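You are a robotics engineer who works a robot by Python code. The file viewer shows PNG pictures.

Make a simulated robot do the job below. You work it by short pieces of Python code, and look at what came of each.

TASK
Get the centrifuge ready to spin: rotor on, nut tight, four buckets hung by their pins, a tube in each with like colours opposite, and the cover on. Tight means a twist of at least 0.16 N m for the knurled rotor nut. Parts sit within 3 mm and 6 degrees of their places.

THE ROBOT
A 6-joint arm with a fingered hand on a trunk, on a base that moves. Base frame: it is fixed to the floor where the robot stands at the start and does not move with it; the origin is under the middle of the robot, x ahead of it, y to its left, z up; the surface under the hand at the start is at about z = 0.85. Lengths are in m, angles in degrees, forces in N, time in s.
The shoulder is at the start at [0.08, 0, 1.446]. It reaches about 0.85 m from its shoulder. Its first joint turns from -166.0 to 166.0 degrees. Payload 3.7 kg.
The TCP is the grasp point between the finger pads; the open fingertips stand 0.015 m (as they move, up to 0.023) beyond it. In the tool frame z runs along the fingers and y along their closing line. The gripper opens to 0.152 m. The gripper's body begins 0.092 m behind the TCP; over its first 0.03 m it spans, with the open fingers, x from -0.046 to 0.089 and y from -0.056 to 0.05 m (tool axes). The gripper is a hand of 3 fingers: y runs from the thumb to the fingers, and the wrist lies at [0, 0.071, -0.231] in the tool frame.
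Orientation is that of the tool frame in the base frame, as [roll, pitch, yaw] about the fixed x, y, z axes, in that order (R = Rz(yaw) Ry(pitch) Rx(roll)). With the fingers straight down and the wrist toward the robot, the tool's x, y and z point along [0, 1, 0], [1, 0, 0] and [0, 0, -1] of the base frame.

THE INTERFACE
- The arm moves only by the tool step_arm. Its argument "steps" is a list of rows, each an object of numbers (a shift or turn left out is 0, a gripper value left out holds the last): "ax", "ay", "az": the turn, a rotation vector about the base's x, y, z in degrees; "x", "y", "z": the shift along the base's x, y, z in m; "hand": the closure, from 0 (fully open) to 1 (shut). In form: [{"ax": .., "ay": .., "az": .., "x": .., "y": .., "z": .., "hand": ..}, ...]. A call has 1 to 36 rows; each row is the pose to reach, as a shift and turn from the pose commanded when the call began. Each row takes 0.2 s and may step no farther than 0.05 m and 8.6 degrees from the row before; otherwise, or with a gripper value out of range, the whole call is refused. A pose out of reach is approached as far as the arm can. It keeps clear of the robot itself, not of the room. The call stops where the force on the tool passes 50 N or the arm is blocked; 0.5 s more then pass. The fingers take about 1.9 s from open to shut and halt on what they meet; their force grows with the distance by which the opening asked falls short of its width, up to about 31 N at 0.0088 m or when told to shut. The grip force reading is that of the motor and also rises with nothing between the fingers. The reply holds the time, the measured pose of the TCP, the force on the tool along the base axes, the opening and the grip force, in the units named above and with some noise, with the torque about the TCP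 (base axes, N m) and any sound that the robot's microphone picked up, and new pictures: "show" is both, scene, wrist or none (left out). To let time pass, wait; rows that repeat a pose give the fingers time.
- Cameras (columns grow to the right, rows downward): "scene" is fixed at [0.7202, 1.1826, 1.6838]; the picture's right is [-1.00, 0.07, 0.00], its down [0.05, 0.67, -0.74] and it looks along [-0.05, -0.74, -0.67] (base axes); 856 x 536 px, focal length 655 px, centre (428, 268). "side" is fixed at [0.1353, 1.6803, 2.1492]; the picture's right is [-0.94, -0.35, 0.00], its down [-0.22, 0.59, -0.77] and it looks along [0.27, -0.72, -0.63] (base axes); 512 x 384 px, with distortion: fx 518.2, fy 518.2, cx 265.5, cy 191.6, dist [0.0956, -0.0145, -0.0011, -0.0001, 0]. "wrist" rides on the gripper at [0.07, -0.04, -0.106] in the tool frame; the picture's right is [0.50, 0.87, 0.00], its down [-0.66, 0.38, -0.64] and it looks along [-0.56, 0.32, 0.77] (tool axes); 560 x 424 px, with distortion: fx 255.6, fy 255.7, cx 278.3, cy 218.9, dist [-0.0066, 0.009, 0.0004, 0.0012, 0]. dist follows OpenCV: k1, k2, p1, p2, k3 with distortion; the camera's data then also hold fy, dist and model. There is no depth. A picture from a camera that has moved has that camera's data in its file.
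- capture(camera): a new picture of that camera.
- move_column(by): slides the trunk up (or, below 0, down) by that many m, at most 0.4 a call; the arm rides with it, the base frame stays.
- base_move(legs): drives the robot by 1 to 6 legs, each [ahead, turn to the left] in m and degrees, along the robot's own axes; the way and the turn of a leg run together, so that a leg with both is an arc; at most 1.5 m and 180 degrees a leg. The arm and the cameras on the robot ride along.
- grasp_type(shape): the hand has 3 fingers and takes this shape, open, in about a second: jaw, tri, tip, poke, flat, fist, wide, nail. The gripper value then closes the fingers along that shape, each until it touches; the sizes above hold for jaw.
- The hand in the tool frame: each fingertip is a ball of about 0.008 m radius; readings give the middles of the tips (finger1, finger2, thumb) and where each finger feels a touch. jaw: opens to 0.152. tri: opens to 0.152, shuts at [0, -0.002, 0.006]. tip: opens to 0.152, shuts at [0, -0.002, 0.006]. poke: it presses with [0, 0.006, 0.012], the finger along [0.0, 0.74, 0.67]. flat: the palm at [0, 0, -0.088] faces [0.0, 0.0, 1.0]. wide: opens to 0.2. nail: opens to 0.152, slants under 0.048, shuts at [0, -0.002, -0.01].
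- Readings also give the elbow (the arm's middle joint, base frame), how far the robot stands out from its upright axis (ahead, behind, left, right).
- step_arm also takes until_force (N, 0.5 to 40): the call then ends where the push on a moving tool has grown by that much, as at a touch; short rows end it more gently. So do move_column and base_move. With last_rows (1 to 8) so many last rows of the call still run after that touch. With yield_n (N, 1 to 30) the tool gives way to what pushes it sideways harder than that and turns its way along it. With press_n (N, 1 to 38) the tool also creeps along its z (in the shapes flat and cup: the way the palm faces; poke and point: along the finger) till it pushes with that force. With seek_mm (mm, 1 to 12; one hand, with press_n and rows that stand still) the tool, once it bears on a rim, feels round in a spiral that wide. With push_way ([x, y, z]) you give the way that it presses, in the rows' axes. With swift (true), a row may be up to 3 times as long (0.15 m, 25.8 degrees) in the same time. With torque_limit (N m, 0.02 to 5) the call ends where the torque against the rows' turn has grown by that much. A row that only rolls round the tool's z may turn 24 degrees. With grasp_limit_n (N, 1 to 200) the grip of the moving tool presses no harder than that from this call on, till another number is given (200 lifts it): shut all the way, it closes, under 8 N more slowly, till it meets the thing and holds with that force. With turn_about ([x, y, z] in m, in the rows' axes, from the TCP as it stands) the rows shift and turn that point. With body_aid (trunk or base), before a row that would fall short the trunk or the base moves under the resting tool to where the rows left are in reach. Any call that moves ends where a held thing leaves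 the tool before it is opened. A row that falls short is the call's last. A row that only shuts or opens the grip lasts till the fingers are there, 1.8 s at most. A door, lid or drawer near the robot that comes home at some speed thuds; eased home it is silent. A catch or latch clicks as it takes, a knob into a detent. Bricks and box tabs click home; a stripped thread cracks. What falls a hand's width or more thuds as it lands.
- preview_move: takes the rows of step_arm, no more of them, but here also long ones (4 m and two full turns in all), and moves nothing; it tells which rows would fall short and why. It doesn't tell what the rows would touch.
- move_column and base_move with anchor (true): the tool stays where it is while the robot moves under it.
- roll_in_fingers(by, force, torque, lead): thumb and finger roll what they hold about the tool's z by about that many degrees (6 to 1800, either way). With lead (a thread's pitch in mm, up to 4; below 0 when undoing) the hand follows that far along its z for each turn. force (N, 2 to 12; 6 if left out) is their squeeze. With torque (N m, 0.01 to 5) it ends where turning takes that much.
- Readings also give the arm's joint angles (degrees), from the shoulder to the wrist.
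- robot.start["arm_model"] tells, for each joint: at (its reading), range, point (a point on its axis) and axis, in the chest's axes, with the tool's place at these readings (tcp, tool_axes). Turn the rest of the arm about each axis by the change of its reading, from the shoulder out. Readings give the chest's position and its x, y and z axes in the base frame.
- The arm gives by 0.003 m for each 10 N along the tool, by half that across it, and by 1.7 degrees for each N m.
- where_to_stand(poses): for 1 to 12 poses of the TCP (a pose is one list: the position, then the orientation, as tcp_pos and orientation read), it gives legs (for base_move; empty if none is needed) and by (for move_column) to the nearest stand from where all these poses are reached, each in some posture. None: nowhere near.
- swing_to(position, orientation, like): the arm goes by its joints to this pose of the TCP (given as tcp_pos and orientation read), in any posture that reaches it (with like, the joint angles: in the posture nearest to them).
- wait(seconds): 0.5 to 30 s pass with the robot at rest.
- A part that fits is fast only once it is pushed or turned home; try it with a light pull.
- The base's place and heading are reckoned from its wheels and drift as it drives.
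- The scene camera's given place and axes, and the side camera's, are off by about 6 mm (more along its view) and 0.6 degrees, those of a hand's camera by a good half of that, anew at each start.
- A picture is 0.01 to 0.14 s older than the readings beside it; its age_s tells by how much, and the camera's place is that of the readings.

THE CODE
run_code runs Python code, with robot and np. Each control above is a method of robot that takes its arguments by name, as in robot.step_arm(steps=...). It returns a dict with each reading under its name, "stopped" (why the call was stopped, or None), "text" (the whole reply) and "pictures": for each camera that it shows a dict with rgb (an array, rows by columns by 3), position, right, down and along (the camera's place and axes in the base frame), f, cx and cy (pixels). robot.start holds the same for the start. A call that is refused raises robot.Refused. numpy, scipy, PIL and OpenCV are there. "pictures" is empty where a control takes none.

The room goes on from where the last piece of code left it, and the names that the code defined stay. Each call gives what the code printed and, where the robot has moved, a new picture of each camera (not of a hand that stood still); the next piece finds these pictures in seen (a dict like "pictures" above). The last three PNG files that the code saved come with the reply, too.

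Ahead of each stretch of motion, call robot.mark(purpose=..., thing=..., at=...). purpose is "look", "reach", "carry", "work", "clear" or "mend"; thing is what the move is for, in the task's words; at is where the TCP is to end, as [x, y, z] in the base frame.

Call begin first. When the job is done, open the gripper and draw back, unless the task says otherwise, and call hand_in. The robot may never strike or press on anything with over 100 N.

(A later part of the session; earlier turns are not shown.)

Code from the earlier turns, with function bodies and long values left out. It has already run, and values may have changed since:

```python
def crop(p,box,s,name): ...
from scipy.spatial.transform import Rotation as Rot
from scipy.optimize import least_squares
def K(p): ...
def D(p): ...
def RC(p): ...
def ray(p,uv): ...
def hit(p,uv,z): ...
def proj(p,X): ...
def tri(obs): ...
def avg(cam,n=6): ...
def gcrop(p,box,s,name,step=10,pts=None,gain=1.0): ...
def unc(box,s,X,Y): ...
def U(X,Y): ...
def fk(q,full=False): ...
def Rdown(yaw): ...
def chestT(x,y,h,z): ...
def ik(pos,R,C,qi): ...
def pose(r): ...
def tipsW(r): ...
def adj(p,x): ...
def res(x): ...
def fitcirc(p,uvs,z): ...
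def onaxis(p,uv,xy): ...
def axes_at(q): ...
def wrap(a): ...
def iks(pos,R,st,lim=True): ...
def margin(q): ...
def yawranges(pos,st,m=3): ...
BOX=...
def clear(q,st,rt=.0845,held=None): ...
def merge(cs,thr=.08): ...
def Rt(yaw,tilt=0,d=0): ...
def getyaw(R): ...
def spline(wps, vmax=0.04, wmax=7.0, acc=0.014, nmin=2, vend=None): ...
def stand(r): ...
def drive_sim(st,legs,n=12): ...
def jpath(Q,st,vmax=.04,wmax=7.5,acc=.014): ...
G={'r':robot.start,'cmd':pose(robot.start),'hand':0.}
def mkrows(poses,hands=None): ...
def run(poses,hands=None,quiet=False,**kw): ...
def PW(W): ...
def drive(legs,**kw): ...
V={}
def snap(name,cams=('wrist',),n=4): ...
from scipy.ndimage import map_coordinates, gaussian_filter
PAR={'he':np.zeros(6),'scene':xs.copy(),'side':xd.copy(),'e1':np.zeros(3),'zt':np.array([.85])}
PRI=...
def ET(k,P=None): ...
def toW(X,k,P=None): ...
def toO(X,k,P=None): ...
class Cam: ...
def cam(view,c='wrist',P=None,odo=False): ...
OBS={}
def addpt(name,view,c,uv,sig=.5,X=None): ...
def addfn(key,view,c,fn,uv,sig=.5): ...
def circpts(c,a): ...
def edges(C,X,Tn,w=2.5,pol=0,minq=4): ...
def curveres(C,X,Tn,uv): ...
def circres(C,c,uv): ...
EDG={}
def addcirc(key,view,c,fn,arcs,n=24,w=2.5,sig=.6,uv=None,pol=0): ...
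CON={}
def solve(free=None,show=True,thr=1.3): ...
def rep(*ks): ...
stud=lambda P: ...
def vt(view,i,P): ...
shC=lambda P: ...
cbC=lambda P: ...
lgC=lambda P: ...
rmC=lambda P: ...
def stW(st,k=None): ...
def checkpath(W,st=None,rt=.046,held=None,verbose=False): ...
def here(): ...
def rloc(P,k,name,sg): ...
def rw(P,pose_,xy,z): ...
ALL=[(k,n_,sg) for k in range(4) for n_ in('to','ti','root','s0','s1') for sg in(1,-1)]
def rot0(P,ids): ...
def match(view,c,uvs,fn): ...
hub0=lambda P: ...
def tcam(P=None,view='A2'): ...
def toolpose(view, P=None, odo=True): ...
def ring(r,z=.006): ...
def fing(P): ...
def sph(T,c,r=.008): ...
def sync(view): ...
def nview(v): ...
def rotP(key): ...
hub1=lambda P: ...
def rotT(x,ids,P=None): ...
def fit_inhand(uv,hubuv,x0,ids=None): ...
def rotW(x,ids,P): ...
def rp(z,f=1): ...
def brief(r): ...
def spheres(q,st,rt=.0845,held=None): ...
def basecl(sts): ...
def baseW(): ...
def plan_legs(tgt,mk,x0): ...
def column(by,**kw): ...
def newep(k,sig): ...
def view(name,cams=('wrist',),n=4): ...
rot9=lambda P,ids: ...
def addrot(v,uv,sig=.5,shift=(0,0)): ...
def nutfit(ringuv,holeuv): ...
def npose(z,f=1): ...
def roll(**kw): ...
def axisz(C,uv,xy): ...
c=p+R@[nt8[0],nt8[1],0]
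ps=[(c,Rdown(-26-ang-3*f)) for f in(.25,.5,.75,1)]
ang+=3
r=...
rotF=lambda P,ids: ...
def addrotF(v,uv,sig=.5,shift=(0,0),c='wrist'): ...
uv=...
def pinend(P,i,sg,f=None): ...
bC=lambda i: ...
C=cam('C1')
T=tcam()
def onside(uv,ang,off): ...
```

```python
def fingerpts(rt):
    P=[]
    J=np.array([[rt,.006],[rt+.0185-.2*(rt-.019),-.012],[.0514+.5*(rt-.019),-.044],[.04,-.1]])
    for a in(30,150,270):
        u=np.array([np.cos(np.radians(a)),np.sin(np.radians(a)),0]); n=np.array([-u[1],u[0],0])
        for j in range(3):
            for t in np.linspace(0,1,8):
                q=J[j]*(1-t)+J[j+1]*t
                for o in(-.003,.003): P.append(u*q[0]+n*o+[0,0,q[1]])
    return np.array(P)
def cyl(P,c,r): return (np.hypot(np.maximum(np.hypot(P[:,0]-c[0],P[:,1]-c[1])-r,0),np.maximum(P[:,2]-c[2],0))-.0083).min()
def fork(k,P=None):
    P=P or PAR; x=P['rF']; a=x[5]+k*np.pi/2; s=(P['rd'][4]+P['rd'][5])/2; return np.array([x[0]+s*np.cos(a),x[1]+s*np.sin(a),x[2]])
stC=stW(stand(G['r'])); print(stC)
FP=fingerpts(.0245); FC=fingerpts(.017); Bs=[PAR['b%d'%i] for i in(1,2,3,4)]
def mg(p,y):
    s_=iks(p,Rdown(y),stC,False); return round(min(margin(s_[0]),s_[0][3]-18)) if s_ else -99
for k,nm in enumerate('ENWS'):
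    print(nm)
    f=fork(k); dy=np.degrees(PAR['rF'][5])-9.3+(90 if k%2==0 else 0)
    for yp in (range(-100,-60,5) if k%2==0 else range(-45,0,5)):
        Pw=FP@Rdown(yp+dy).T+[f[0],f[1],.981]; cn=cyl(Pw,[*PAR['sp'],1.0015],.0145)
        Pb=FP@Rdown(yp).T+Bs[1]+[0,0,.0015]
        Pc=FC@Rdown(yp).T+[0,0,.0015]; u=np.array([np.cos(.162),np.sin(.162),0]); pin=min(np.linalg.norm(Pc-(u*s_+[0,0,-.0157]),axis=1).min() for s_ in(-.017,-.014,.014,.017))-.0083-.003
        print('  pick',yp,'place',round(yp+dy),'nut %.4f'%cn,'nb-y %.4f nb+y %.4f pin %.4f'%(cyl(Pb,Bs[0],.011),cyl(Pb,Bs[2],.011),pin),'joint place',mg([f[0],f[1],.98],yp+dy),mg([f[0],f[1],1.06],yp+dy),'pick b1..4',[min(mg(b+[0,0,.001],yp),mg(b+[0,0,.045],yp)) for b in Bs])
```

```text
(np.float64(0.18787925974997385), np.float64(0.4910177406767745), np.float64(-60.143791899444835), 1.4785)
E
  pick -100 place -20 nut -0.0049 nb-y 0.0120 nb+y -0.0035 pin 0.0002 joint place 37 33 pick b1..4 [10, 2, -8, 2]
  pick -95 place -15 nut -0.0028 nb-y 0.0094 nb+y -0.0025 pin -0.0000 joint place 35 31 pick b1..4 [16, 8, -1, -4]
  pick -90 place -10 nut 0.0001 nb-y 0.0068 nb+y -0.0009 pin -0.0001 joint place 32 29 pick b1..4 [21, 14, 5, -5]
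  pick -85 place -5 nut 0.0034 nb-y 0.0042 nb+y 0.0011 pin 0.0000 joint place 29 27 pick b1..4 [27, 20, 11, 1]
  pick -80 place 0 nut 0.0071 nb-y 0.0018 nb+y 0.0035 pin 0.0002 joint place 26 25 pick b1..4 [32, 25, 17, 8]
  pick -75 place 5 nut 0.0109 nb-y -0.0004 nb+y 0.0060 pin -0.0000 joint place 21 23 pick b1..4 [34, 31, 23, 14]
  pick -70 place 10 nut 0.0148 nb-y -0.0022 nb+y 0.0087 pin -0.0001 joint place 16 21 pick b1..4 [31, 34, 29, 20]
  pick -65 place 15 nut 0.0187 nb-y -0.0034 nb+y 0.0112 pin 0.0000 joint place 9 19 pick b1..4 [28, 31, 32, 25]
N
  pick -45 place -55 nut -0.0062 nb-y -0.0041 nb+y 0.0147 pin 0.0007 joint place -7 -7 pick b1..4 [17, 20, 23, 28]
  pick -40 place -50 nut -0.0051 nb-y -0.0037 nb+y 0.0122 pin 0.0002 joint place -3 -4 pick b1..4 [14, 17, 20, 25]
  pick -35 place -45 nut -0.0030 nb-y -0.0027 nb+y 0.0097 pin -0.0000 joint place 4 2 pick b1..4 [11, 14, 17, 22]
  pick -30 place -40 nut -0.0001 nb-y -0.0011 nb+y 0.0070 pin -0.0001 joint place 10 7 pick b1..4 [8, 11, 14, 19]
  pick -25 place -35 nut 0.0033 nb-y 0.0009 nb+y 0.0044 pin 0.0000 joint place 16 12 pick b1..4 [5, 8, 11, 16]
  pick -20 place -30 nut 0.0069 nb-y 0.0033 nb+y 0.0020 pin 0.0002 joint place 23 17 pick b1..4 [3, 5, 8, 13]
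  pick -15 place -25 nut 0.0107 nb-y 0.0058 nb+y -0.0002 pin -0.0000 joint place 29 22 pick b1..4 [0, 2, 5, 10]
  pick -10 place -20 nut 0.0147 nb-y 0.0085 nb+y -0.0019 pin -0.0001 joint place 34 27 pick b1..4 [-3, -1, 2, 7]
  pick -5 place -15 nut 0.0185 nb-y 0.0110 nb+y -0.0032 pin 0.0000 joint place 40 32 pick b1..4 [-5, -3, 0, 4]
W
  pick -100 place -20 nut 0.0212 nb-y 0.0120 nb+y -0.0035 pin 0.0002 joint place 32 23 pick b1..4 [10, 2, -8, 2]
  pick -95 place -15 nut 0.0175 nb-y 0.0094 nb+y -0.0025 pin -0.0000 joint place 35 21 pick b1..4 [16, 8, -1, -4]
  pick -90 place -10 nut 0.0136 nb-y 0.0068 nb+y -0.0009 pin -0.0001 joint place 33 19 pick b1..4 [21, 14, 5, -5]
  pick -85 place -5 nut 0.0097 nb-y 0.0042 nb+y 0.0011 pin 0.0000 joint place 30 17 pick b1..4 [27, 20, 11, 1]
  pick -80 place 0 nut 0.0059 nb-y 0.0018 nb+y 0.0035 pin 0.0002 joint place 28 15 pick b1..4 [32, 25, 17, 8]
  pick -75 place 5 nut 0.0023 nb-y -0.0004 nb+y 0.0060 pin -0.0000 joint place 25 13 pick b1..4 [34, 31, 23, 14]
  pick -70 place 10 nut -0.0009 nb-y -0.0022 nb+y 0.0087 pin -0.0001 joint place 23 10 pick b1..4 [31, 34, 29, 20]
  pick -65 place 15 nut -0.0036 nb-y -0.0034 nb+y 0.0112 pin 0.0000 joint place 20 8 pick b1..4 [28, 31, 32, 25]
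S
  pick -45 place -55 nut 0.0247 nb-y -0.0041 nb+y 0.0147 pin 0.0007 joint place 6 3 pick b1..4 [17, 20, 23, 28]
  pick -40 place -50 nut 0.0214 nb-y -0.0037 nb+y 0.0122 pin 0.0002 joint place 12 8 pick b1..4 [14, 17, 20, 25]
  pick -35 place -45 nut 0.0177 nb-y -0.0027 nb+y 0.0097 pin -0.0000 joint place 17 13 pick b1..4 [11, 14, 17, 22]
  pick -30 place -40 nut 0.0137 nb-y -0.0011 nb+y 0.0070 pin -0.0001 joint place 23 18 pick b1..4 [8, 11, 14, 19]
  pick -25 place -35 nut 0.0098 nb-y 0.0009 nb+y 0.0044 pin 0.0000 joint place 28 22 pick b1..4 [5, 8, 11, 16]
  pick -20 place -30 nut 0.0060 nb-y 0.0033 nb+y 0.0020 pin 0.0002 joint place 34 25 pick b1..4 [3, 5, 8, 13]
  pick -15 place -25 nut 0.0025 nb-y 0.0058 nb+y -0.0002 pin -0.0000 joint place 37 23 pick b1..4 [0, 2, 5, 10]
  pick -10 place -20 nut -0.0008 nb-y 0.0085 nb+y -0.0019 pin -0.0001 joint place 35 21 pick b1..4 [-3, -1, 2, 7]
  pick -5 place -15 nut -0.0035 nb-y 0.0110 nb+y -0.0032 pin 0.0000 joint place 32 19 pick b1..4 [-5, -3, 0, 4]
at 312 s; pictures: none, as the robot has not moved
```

```python
BOX.pop('buckets'); BOX['rack']=((.505,.24,.85),(.58,.44,.876))
def O(X): return toO(np.array(X,float),G['ep'])
def oy(y): return y-np.degrees(PAR['e%d'%G['ep']][2])
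G['cmd']=(c,Rdown(-26-ang)); h=here(); b=O(PAR['b4']); yp=oy(-12)
W=spline([h,(h[0]-.001,h[1]-.003,1.025,-39),(.61,.575,1.035,-28),(.55,.46,.995,-16),(b[0],b[1],b[2]+.033,yp)],vmax=.04,vend=.007)
checkpath(W,rt=.025)
robot.mark(purpose='clear',thing='rotor nut',at=[h[0],h[1],1.025])
r=run([G['cmd']],[.76])
robot.mark(purpose='reach',thing='bucket',at=[float(b[0]),float(b[1]),.919])
r=run(PW(W),[.76]*(len(W)-4)+[.78]*4); view('D0',('wrist','scene'))
a=np.linspace(0,6.28,30)
gcrop(V['D0']['wrist'],(200,90,400,250),5,'b.png',step=10,gain=1.2,pts=cam('D0').proj(circpts(bC(4)(PAR),a)))
```

```text
13 rows; qmin [ -87.    1.    0.   87.   15. -106.   99.] qmax [-45.  24.   0. 114.  42. -73. 158.] maxstep 8.0
{'bowl': (0.041, 'tip'), 'stud': (0.014, 'tip')}
t 313.2 stop: - | p [0.6568, 0.6815, 1.0023] o [-179.4, 0.1, -41.0] F [0.4, -0.7, 0.7] Fm [-0.32, 0.72, -0.5] T [0.01, 0.02, -0.04] w 0.0358 gf 0.2 q [-87.2, 23.6, 0.0, 86.0, 14.6, -71.6, 158.7] cz 1.4785
t 316.3 stop: - | p [0.5341, 0.4207, 0.9513] o [-179.6, 0.0, -11.7] F [-0.1, 0.0, -0.4] Fm None T [-0.01, -0.01, 0.01] w 0.0346 gf 0.1 q [-44.3, 0.9, 0.0, 106.4, 42.1, -105.4, 98.6] cz 1.4785
at 316 s; pictures: scene, wrist, side, b.png
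```

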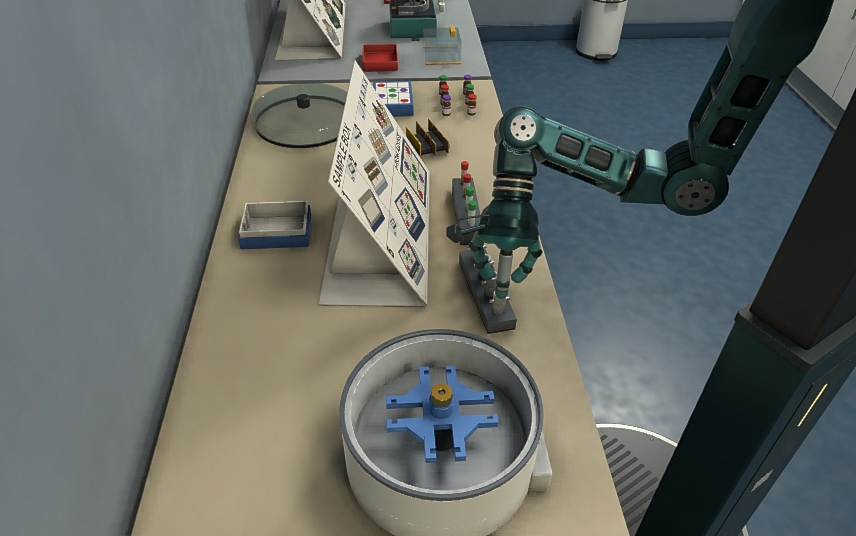

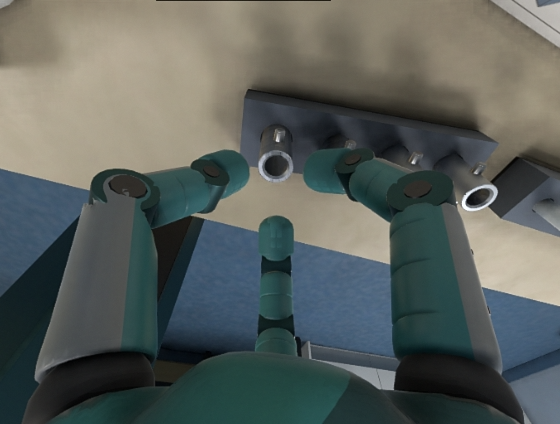

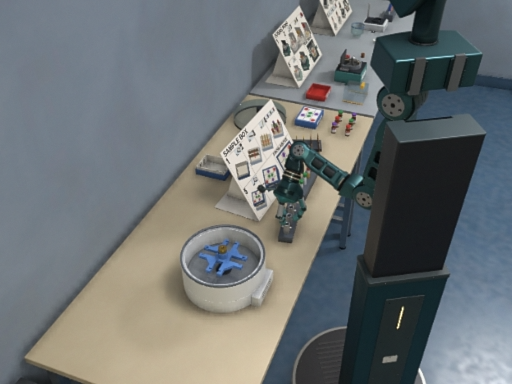

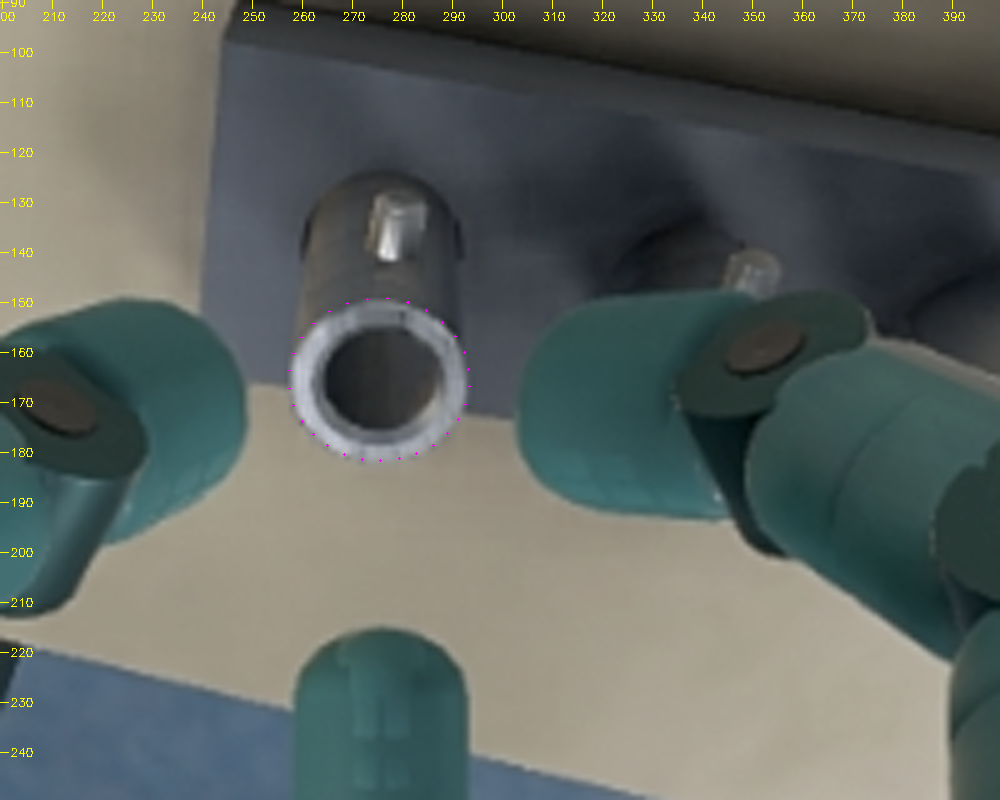

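```python
addcirc('b4','D0','wrist',bC(4),[(0,345)],24,w=2); addcirc('b1','D0','wrist',bC(1),[(150,380)],16,w=2)
addfn('pin3','D0','wrist',lambda P:np.array([pinend(P,3,1),pinend(P,3,1,0)]),np.array([unc((200,90),5,402,203),unc((200,90),5,395,247)]),.5)
solve(['n_D0','bk','bphi','b1','b2','b3','b4'],thr=2.5); print(np.degrees(PAR['bphi']),PAR['bk'])
def descend(v,target,yaw,hand=None,uf=None):
    sync(v); p,R=G['cmd']; Rv=Rdown(yaw); d=np.array(target)-p; n=max(3,int(np.ceil(abs(d[2])/.009))+1)
    s=(1-np.cos(np.pi*np.arange(1,n+1)/n))/2; dr=Rot.from_matrix(Rv@R.T).as_rotvec()
    ps=[(p+np.r_[d[:2]*min(1,2*f),d[2]*f],Rot.from_rotvec(dr*min(1,2*f)).as_matrix()@R) for f in s]
    kw={} if uf is None else {'until_force':uf}
    return run(ps,None if hand is None else [hand]*n,**kw)
b=O(PAR['b4']); print(toolpose('D0')[0],b)
r=descend('D0',b+[0,0,.0015],yp); view('D1')
gcrop(V['D1']['wrist'],(210,120,350,250),7,'b.png',step=10,gain=1.2,pts=tcam().proj(circpts([0,0,.0015,.011],a)))
```

```text
cost 202.3 n 1312
[8.9966 9.4644 8.684  8.9736] [0.0109 0.0157 0.0172]
[0.5337 0.4211 0.951 ] [0.535  0.4221 0.9173]
t 317.7 stop: - | p [0.5363, 0.4223, 0.919] o [-179.8, 0.1, -11.4] F [0.4, 0.4, 0.7] Fm None T [0.0, 0.03, -0.01] w 0.0347 gf 0.2 q [-44.7, 0.6, 0.0, 99.7, 41.0, -100.2, 93.9] cz 1.4785
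at 318 s; pictures: scene, wrist, side, b.png
```

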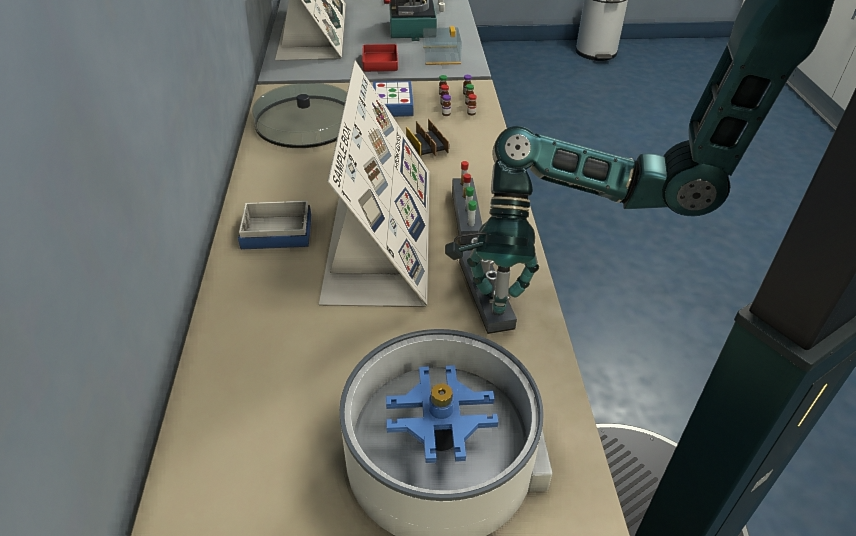

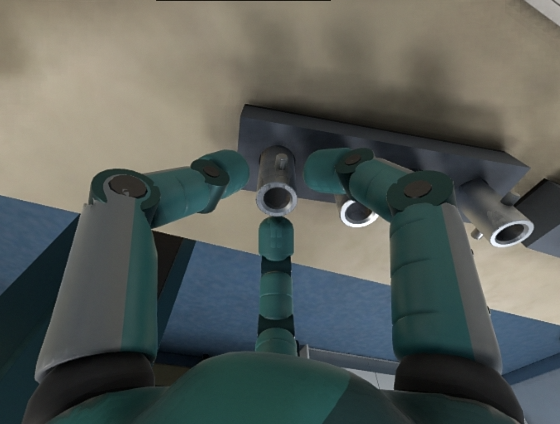

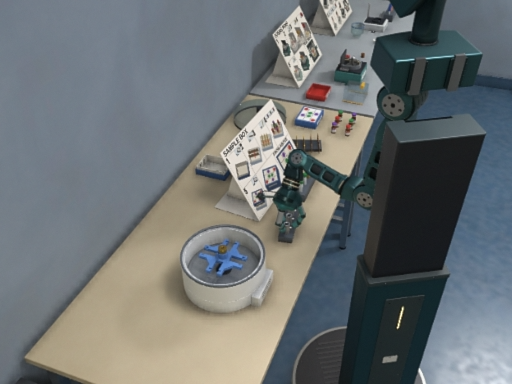

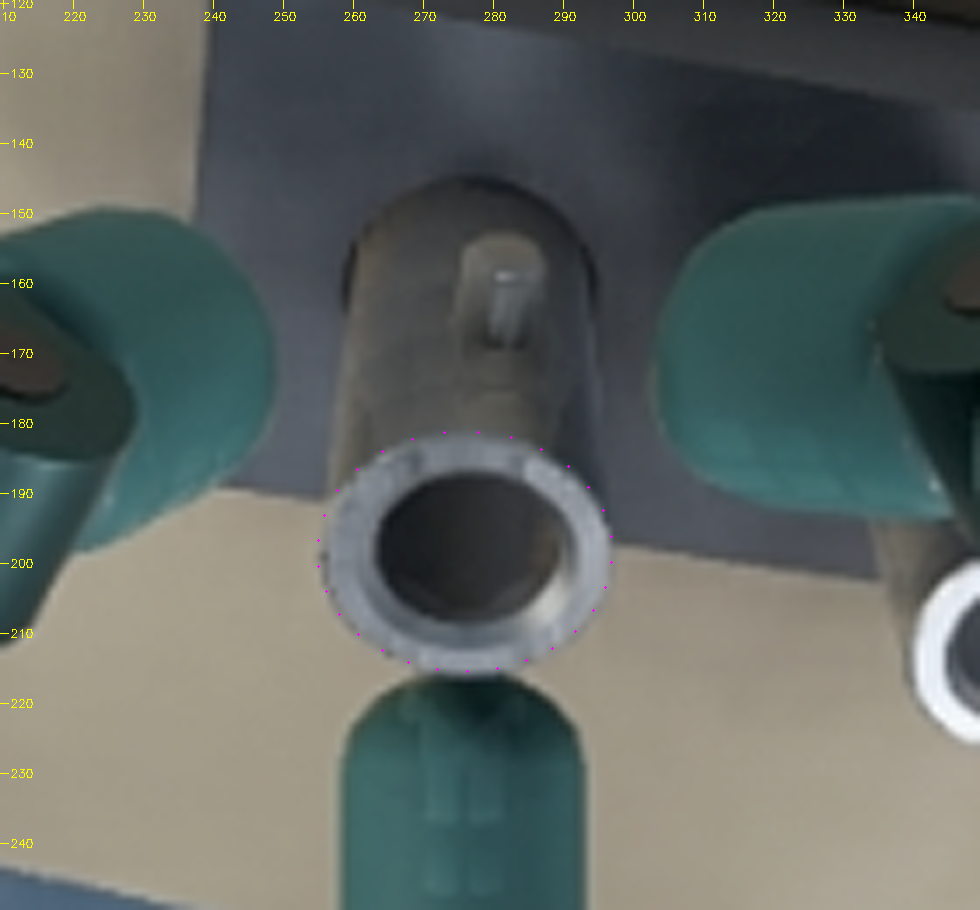

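```python
addcirc('b4','D1','wrist',bC(4),[(0,345)],24,w=2); addcirc('b1','D1','wrist',bC(1),[(150,380)],16,w=2); solve(['n_D1','n_D0','b4','b1'],show=False)
sync('D1'); print('bucket top in tool',G['cmd'][1].T@(O(PAR['b4'])-G['cmd'][0]))
r=run([G['cmd']],[1.0],grasp_limit_n=10); view('D2')
gcrop(V['D2']['wrist'],(210,120,350,250),7,'a.png',step=10,gain=1.2,pts=tcam().proj(circpts([0,0,.0015,.011],a)))
f=O(fork(1)); ypl=yp+np.degrees(PAR['rF'][5]-PAR['bphi'][3]); h=here()
W=spline([h,(h[0],h[1],h[2]+.018,yp),(h[0],h[1]+.002,h[2]+.04,yp),(.56,.50,1.04,yp-6),(.60,.66,1.062,ypl),(f[0],f[1],1.046,ypl)],vmax=.04,acc=.008,vend=.007)
checkpath(W,rt=.018,held=(.011,.066,.04))
```

```text
bucket top in tool [-0.0002 -0.0026  0.0003]
t 319.1 stop: - | p [0.5336, 0.4219, 0.919] o [-179.7, 0.2, -11.3] F [-1.3, 0.0, 0.3] Fm [-0.58, -0.07, 0.6] T [0.03, 0.11, 0.0] w 0.018 gf 9.6 q [-44.7, 0.6, 0.0, 99.7, 40.9, -100.4, 94.0] cz 1.4773
     touch: [[0.0098, 0.0056, 0.0061], [-0.0152, 0.007, 0.0153], [0.0004, -0.0093, 0.0058]]
16 rows; qmin [ -91.    1.    0.   78.   23. -109.   94.] qmax [-44.  34.   0. 119.  43. -79. 147.] maxstep 9.0
{'table': (0.005, 'held'), 'bowl': (0.01, 'held'), 'stud': (0.022, 'held'), 'rack': (-0.002, 'held')}
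at 319 s; pictures: scene, wrist, side, a.png
```

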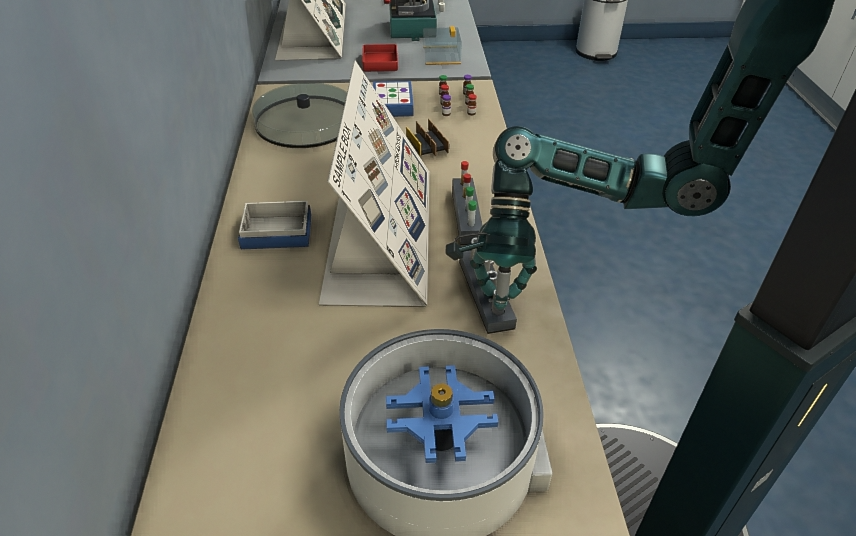

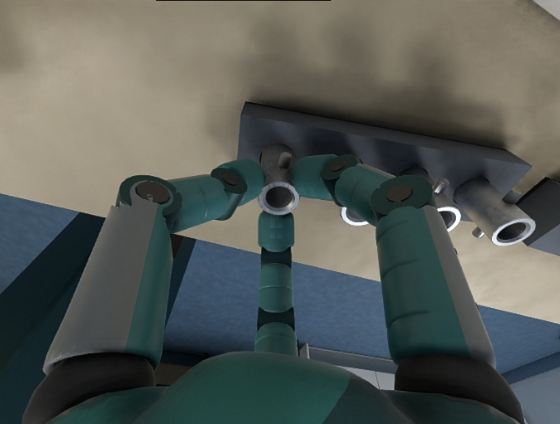

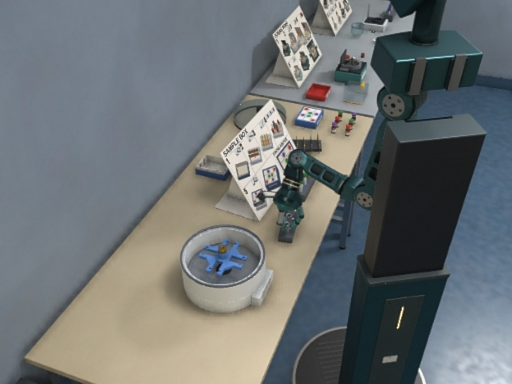

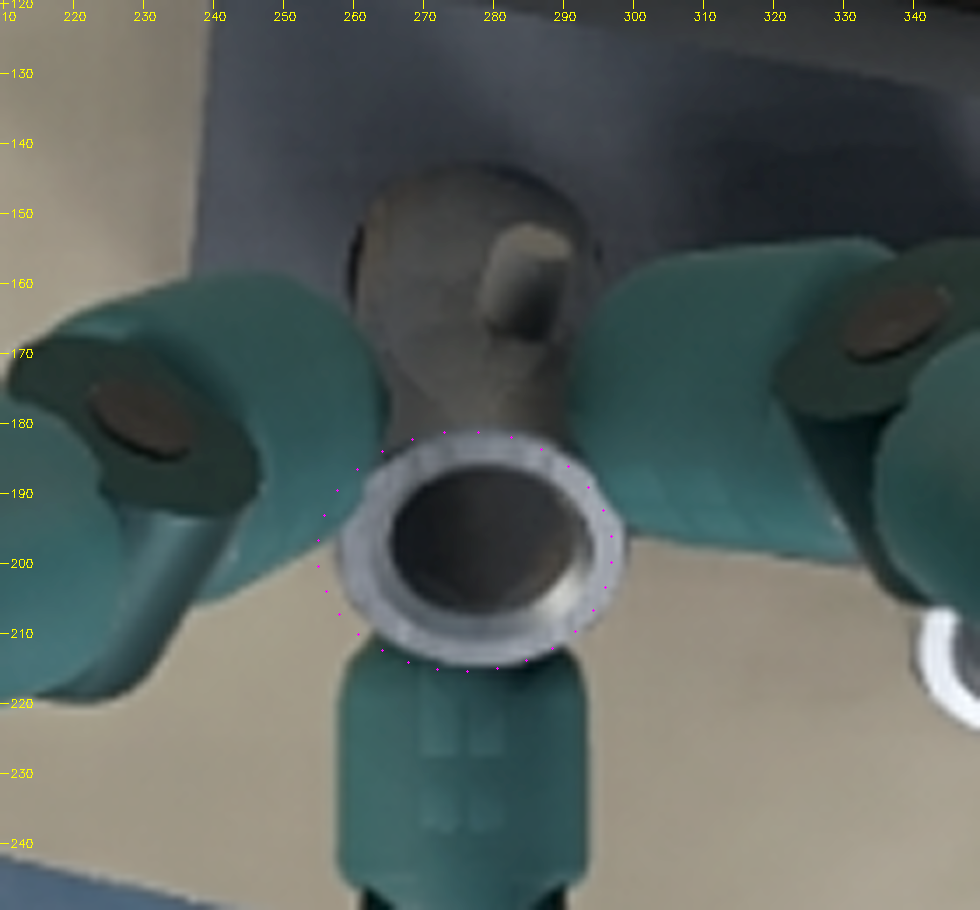

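```python
G['cmd']=(b+[0,0,.0015],Rdown(yp)); h=here()
W=spline([h,(h[0],h[1],h[2]+.018,yp),(h[0],h[1]+.002,h[2]+.04,yp),(.555,.49,1.045,yp-8),(.60,.66,1.064,ypl),(f[0],f[1],1.046,ypl)],vmax=.04,acc=.008,vend=.007)
checkpath(W,rt=.018,held=(.011,.066,.04))
robot.mark(purpose='carry',thing='bucket',at=[float(f[0]),float(f[1]),.981])
r=run(PW(W)); view('D3',('wrist','scene'),6)
gcrop(V['D3']['wrist'],(215,100,345,230),8,'b.png',step=10,gain=1.3,pts=tcam().proj(circpts([0,0,.0015,.011],a)))
gcrop(V['D3']['wrist'],(180,0,500,280),3.5,'a.png',step=20,gain=1.1,pts=cam('D3').proj(rotF(PAR,ALL)))
gcrop(V['D3']['scene'],(400,380,490,480),10,'c.png',gain=1.2)
```

```text
17 rows; qmin [ -91.    1.    0.   78.   23. -110.   95.] qmax [-45.  34.   0. 121.  43. -79. 147.] maxstep 10.0
{'table': (0.005, 'held'), 'bowl': (0.017, 'held'), 'stud': (0.021, 'held'), 'rack': (-0.002, 'held')}
t 323.0 stop: - | p [0.6598, 0.745, 1.0464] o [-179.9, 0.0, -21.0] F [0.2, 0.2, -0.8] Fm None T [-0.02, -0.02, 0.0] w 0.0189 gf 7.7 q [-91.4, 33.4, 0.0, 78.5, 23.5, -78.9, 145.0] cz 1.4773
     touch: [[0.0098, 0.0056, 0.0053], [-0.0094, 0.0049, 0.0064], [0.0003, -0.01, 0.0063]]
at 323 s; pictures: scene, wrist, side, b.png, a.png, c.png
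```

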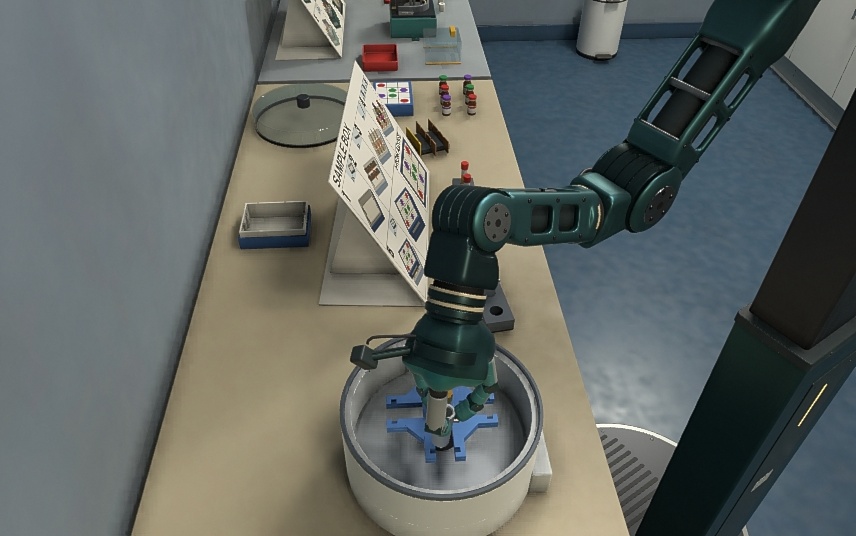

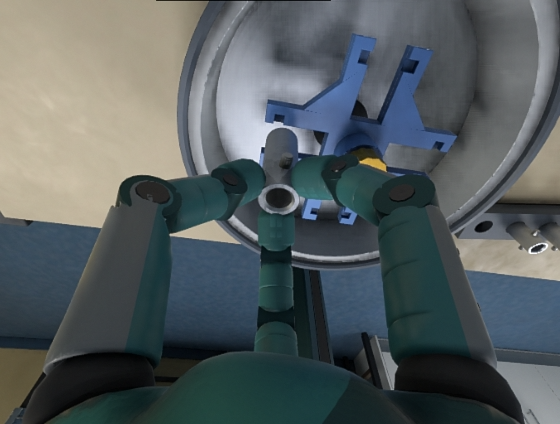

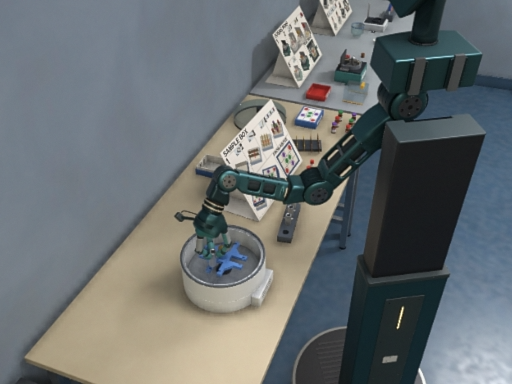

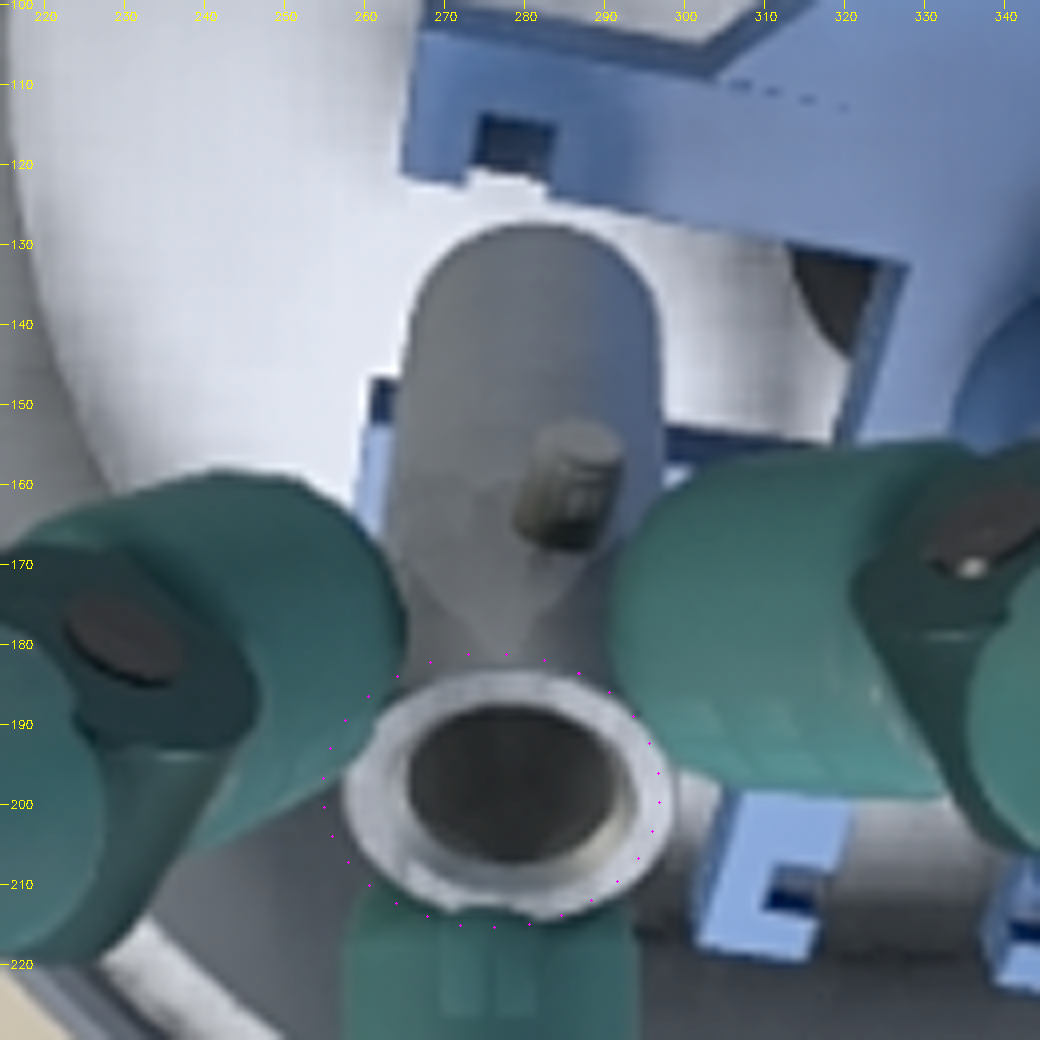

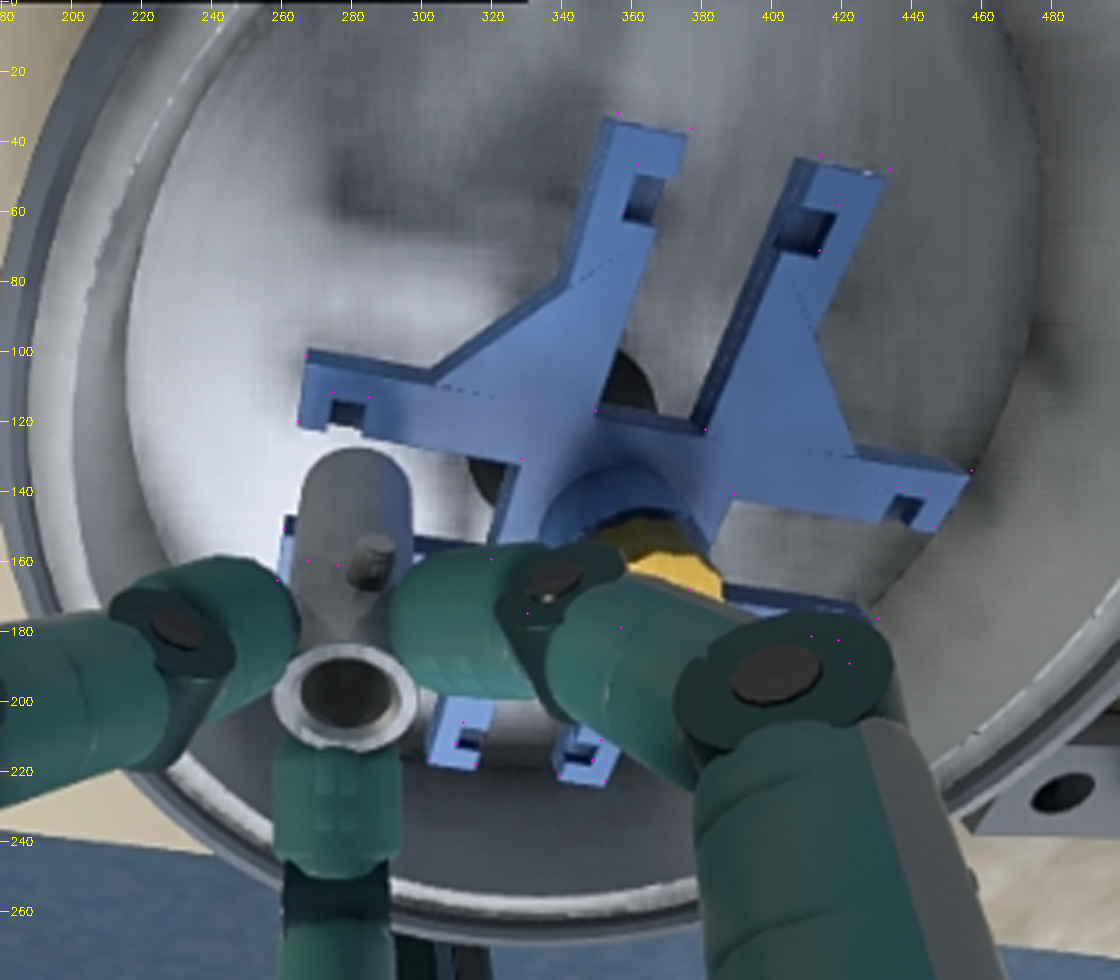

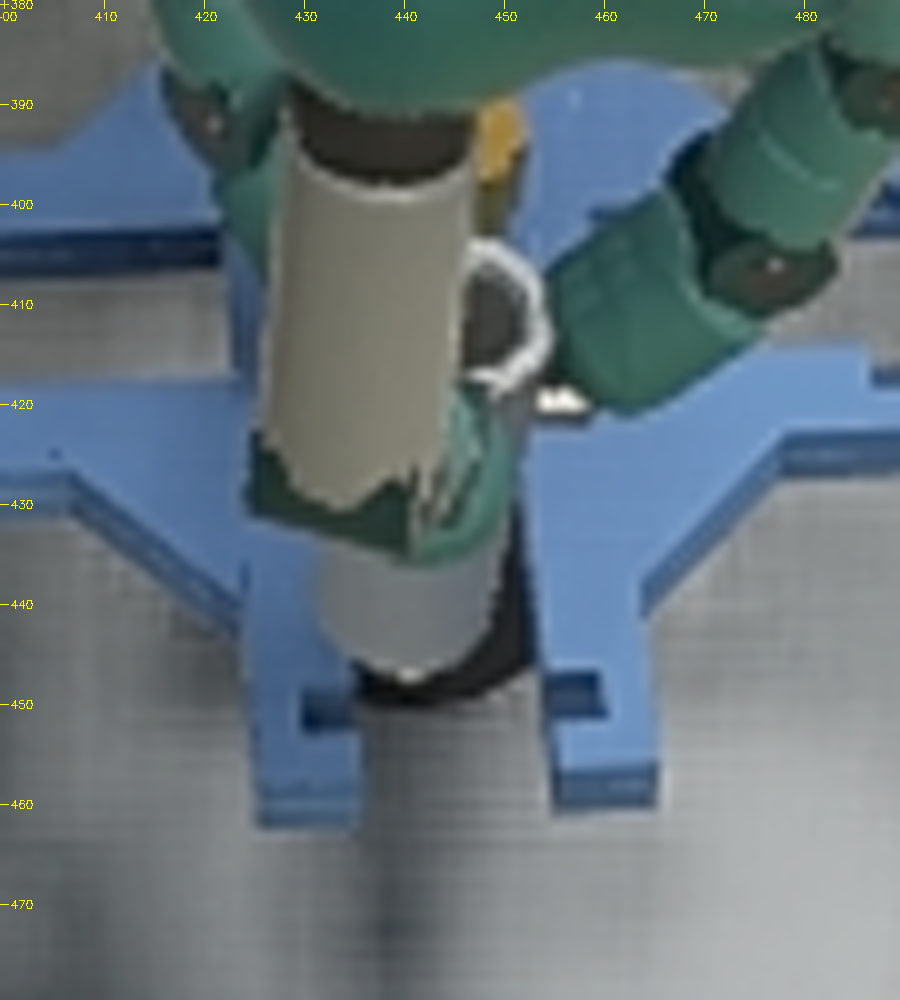

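```python
from scipy.spatial import ConvexHull
def rotsamples(P):
    L,g,w,r0,s0,s1,sd_=P['rd'][:7]; X=[];Tn=[]
    for k in range(4):
        c_,s_=np.cos(k*np.pi/2),np.sin(k*np.pi/2); M=np.array([[c_,-s_],[s_,c_]])
        segs=[((r0,-g),(r0,g),5)]
        for sg in(1,-1):
            ee=[((r0,g),(s0,g),8),((s0,g),(s0,sd_),2),((s0,sd_),(s1,sd_),2),((s1,sd_),(s1,g),2),((L,g),(L,w),4),((L,w),(.049,w),6)]
            for a_,b_,n in ee: segs.append((a_,b_,n) if sg==1 else ((b_[0],-b_[1]),(a_[0],-a_[1]),n))
        for a_,b_,n in segs:
            a_=np.array(a_);b_=np.array(b_); t=(b_-a_)/np.linalg.norm(b_-a_)
            for f_ in (np.arange(n)+1)/(n+1): X.append(M@(a_+(b_-a_)*f_)); Tn.append(M@t)
    return np.c_[X,np.zeros(len(X))],np.c_[Tn,np.zeros(len(X))]
_RS={}
def rotedgesW(P):
    key=tuple(P['rd'][:7])
    if key not in _RS: _RS.clear(); _RS[key]=rotsamples(P)
    X,Tn=_RS[key]; x=P['rF']; Rm=Rot.from_rotvec([x[3],x[4],0]).as_matrix()@Rot.from_euler('z',x[5]).as_matrix(); return X@Rm.T+x[:3],Tn@Rm.T
def blue(rgb):
    f=rgb.astype(float); return (f[...,2]>f[...,0]*1.28+4)&(f[...,2]>f[...,1]*1.16+2)
def autorot(v,rng=6):
    m=blue(V[v]['wrist']['rgb']); g=gaussian_filter(V[v]['wrist']['rgb'].astype(float),(.7,.7,0)); gy,gx=np.gradient(g,axis=(0,1))
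    C=cam(v); X,Tn=rotedgesW(PAR); N=np.cross([0,0,1.],Tn); u=C.proj(X); t=C.proj(X+Tn*1e-4)-u; t/=np.linalg.norm(t,axis=1)[:,None]
    ui=C.proj(X+N*.0017); best=(-1,)
    def samp(im,q): return map_coordinates(im,[q[:,1],q[:,0]],order=1,cval=0)
    for dx in np.arange(-rng,rng+.1,1):
        for dy in np.arange(-rng,rng+.1,1):
            d=np.array([dx,dy]); gn=np.sqrt(sum((samp(gx[...,k],u+d)*t[:,1]-samp(gy[...,k],u+d)*t[:,0])**2 for k in range(3)))
            sc_=(np.minimum(gn,25)*samp(m.astype(float),ui+d)).sum()
            if sc_>best[0]: best=(sc_,d)
    d=best[1]
    for it in range(2):
        C=cam(v); C2=cam(v); C2.K=C2.K.copy(); C2.K[:2,2]+=d if it==0 else 0
        ok=np.where((samp(m.astype(float),C2.proj(X+N*.0017))>.9)&(samp(m.astype(float),C2.proj(X+N*.001+Tn*.0012))>.5)&(samp(m.astype(float),C2.proj(X+N*.001-Tn*.0012))>.5))[0]
        uv,keep=edges(C2,X[ok],Tn[ok],2 if it==0 else 1.3,0,3); idx=ok[keep]
        def fn(C,P,idx=idx,uv=uv):
            X,Tn=rotedgesW(P); return curveres(C,X[idx],Tn[idx],uv)/.6
        OBS[('rotE',v,'wrist')]=(v,'wrist',fn); EDG[('rotE',v,'wrist')]=uv; lsolve(v)
    print('rotor edges',len(uv),'shift',d,'rms px',round(np.sqrt(np.mean(fn(cam(v),PAR)**2))*.6,2),'n',PAR['n_'+v])
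def lsolve(v,extra=()):
    # solve only this view's pose (and extras) against its own observations
    keys=['n_'+v]+list(extra); n=[len(PAR[k]) for k in keys]; idx=np.r_[0,np.cumsum(n)]; ob=[o for k,o in OBS.items() if o[0]==v]
    def un(x): P=dict(PAR); P.update({k:x[idx[i]:idx[i+1]] for i,k in enumerate(keys)}); return P
    def f(x):
        P=un(x); cs={c:cam(v,c,P) for c in set(o[1] for o in ob)}
        return np.concatenate([o[2](cs[o[1]],P) for o in ob]+[(P[k]-PRI[k][0])/PRI[k][1] for k in keys if k in PRI])
    s=least_squares(f,np.concatenate([PAR[k] for k in keys]),loss='soft_l1',f_scale=1.5,x_scale=.001); PAR.update(un(s.x))
    sd_=np.sqrt(np.abs(np.diag(np.linalg.pinv(s.jac.T@s.jac)))); G['sd']={k:sd_[idx[i]:idx[i+1]] for i,k in enumerate(keys)}; return s
def nview(v):
    PAR['n_'+v]=np.zeros(6); PRI['n_'+v]=(np.zeros(6),np.array([.0011,.0011,.0006,.002,.002,.002]))
for k in(('b4','D1','wrist'),('b1','D1','wrist')): OBS.pop(k)
nview('D3'); autorot('D3')
def hullsd(u,uv):
    e=ConvexHull(u).equations; return (np.atleast_2d(uv)@e[:,:2].T+e[:,2]).max(1)
AA=np.linspace(0,2*np.pi,72,endpoint=False)
def objR(x): return Rot.from_rotvec([x[3],x[4],0]).as_matrix()@Rot.from_euler('z',x[5]).as_matrix()
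def ringW(x,r,z): return np.c_[r*np.cos(AA),r*np.sin(AA),np.full(72,z)]@objR(x).T+x[:3]
PAR['bL']=np.array([.062]); PRI['bL']=(np.array([.062]),np.array([.004]))
def addbucket(key,v,c,rim=None,sil=None,pins=(),sig=.35):
    def fn(C,P):
        x=P[key]; r_=P['bk'][0]; o=[]; top=C.proj(ringW(x,r_,0))
        if rim is not None: o.append(hullsd(top,rim)/sig)
        if sil is not None: o.append(hullsd(np.vstack([top,C.proj(ringW(x,r_,-P['bL'][0]))]),sil)/sig)
        for sg,end,uv in pins: o.append((C.proj(objR(x)@[sg*(P['bk'][2] if end else r_),0,-P['bk'][1]]+x[:3])[0]-uv)/(sig*1.3))
        return np.concatenate(o)
    OBS[(key,v,c)]=(v,c,fn)
def UU(b_,s_,pts): return np.array([unc(b_,s_,*t) for t in pts])
p,R=toolpose('D3',odo=False); PAR['hb1']=np.r_[p+R@[0,0,.002],0,-.1,0.]
bw=(215,100); bs_=(400,380)
addbucket('hb1','D3','wrist',UU(bw,8,[(510,671),(420,692),(600,690),(343,795),(678,795),(370,730),(652,730),(380,868),(640,873),(560,918)]),UU(bw,8,[(538,222),(480,235),(595,237),(430,277),(645,285),(408,335),(660,340),(398,400),(665,420),(388,500)]),[(1,1,unc(bw,8,578,445)),(1,0,unc(bw,8,556,517))])
addbucket('hb1','D3','scene',UU(bs_,10,[(480,239),(525,260),(553,320),(535,372),(500,392)]),UU(bs_,10,[(410,680),(350,662),(465,660),(315,610),(494,610),(503,555),(322,560),(525,440)]),[(-1,1,unc(bs_,10,588,408))],sig=.4)
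s=lsolve('D3',['hb1','bL']); x=PAR['hb1']; print('cost',s.cost,'top',x[:3],'tilt',np.degrees(x[3:5]),'yaw',np.degrees(x[5]),'L',PAR['bL'],'sd',G['sd'])
p,R=toolpose('D3',odo=False); print('top in tool',R.T@(x[:3]-p),'fork',fork(1))
def drawb(key,v,c):
    x=PAR[key]; return cam(v,c).proj(np.vstack([ringW(x,PAR['bk'][0],0)[::2],ringW(x,PAR['bk'][0],-PAR['bL'][0])[::2]]+[objR(x)@[sg*L_,0,-PAR['bk'][1]]+x[:3] for sg in(1,-1) for L_ in PAR['bk'][[0,2]]]))
gcrop(V['D3']['wrist'],(215,20,475,230),4,'b.png',gain=1.2,step=20,pts=np.vstack([drawb('hb1','D3','wrist'),EDG[('rotE','D3','wrist')]]))
gcrop(V['D3']['scene'],(400,380,490,480),8,'c.png',gain=1.2,pts=np.vstack([drawb('hb1','D3','scene'),cam('D3','scene').proj(rotF(PAR,ALL))]))
```

```text
rotor edges 145 shift [0. 2.] rms px 0.34 n [ 0.001  -0.0001 -0.0009 -0.0004 -0.0003  0.0001]
cost 35.03885717322316 top [0.6575 0.73   1.0437] tilt [-1.1866 -5.3989] yaw -4.199176981182537 L [0.0605] sd {'n_D3': array([0.0003, 0.0003, 0.0003, 0.0015, 0.0015, 0.0011]), 'hb1': array([0.0002, 0.0002, 0.0004, 0.0032, 0.0057, 0.013 ]), 'bL': array([0.0006])}
top in tool [0.0001 0.0015 0.0019] fork [0.6572 0.7324 0.9662]
at 323 s; pictures: b.png, c.png
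```

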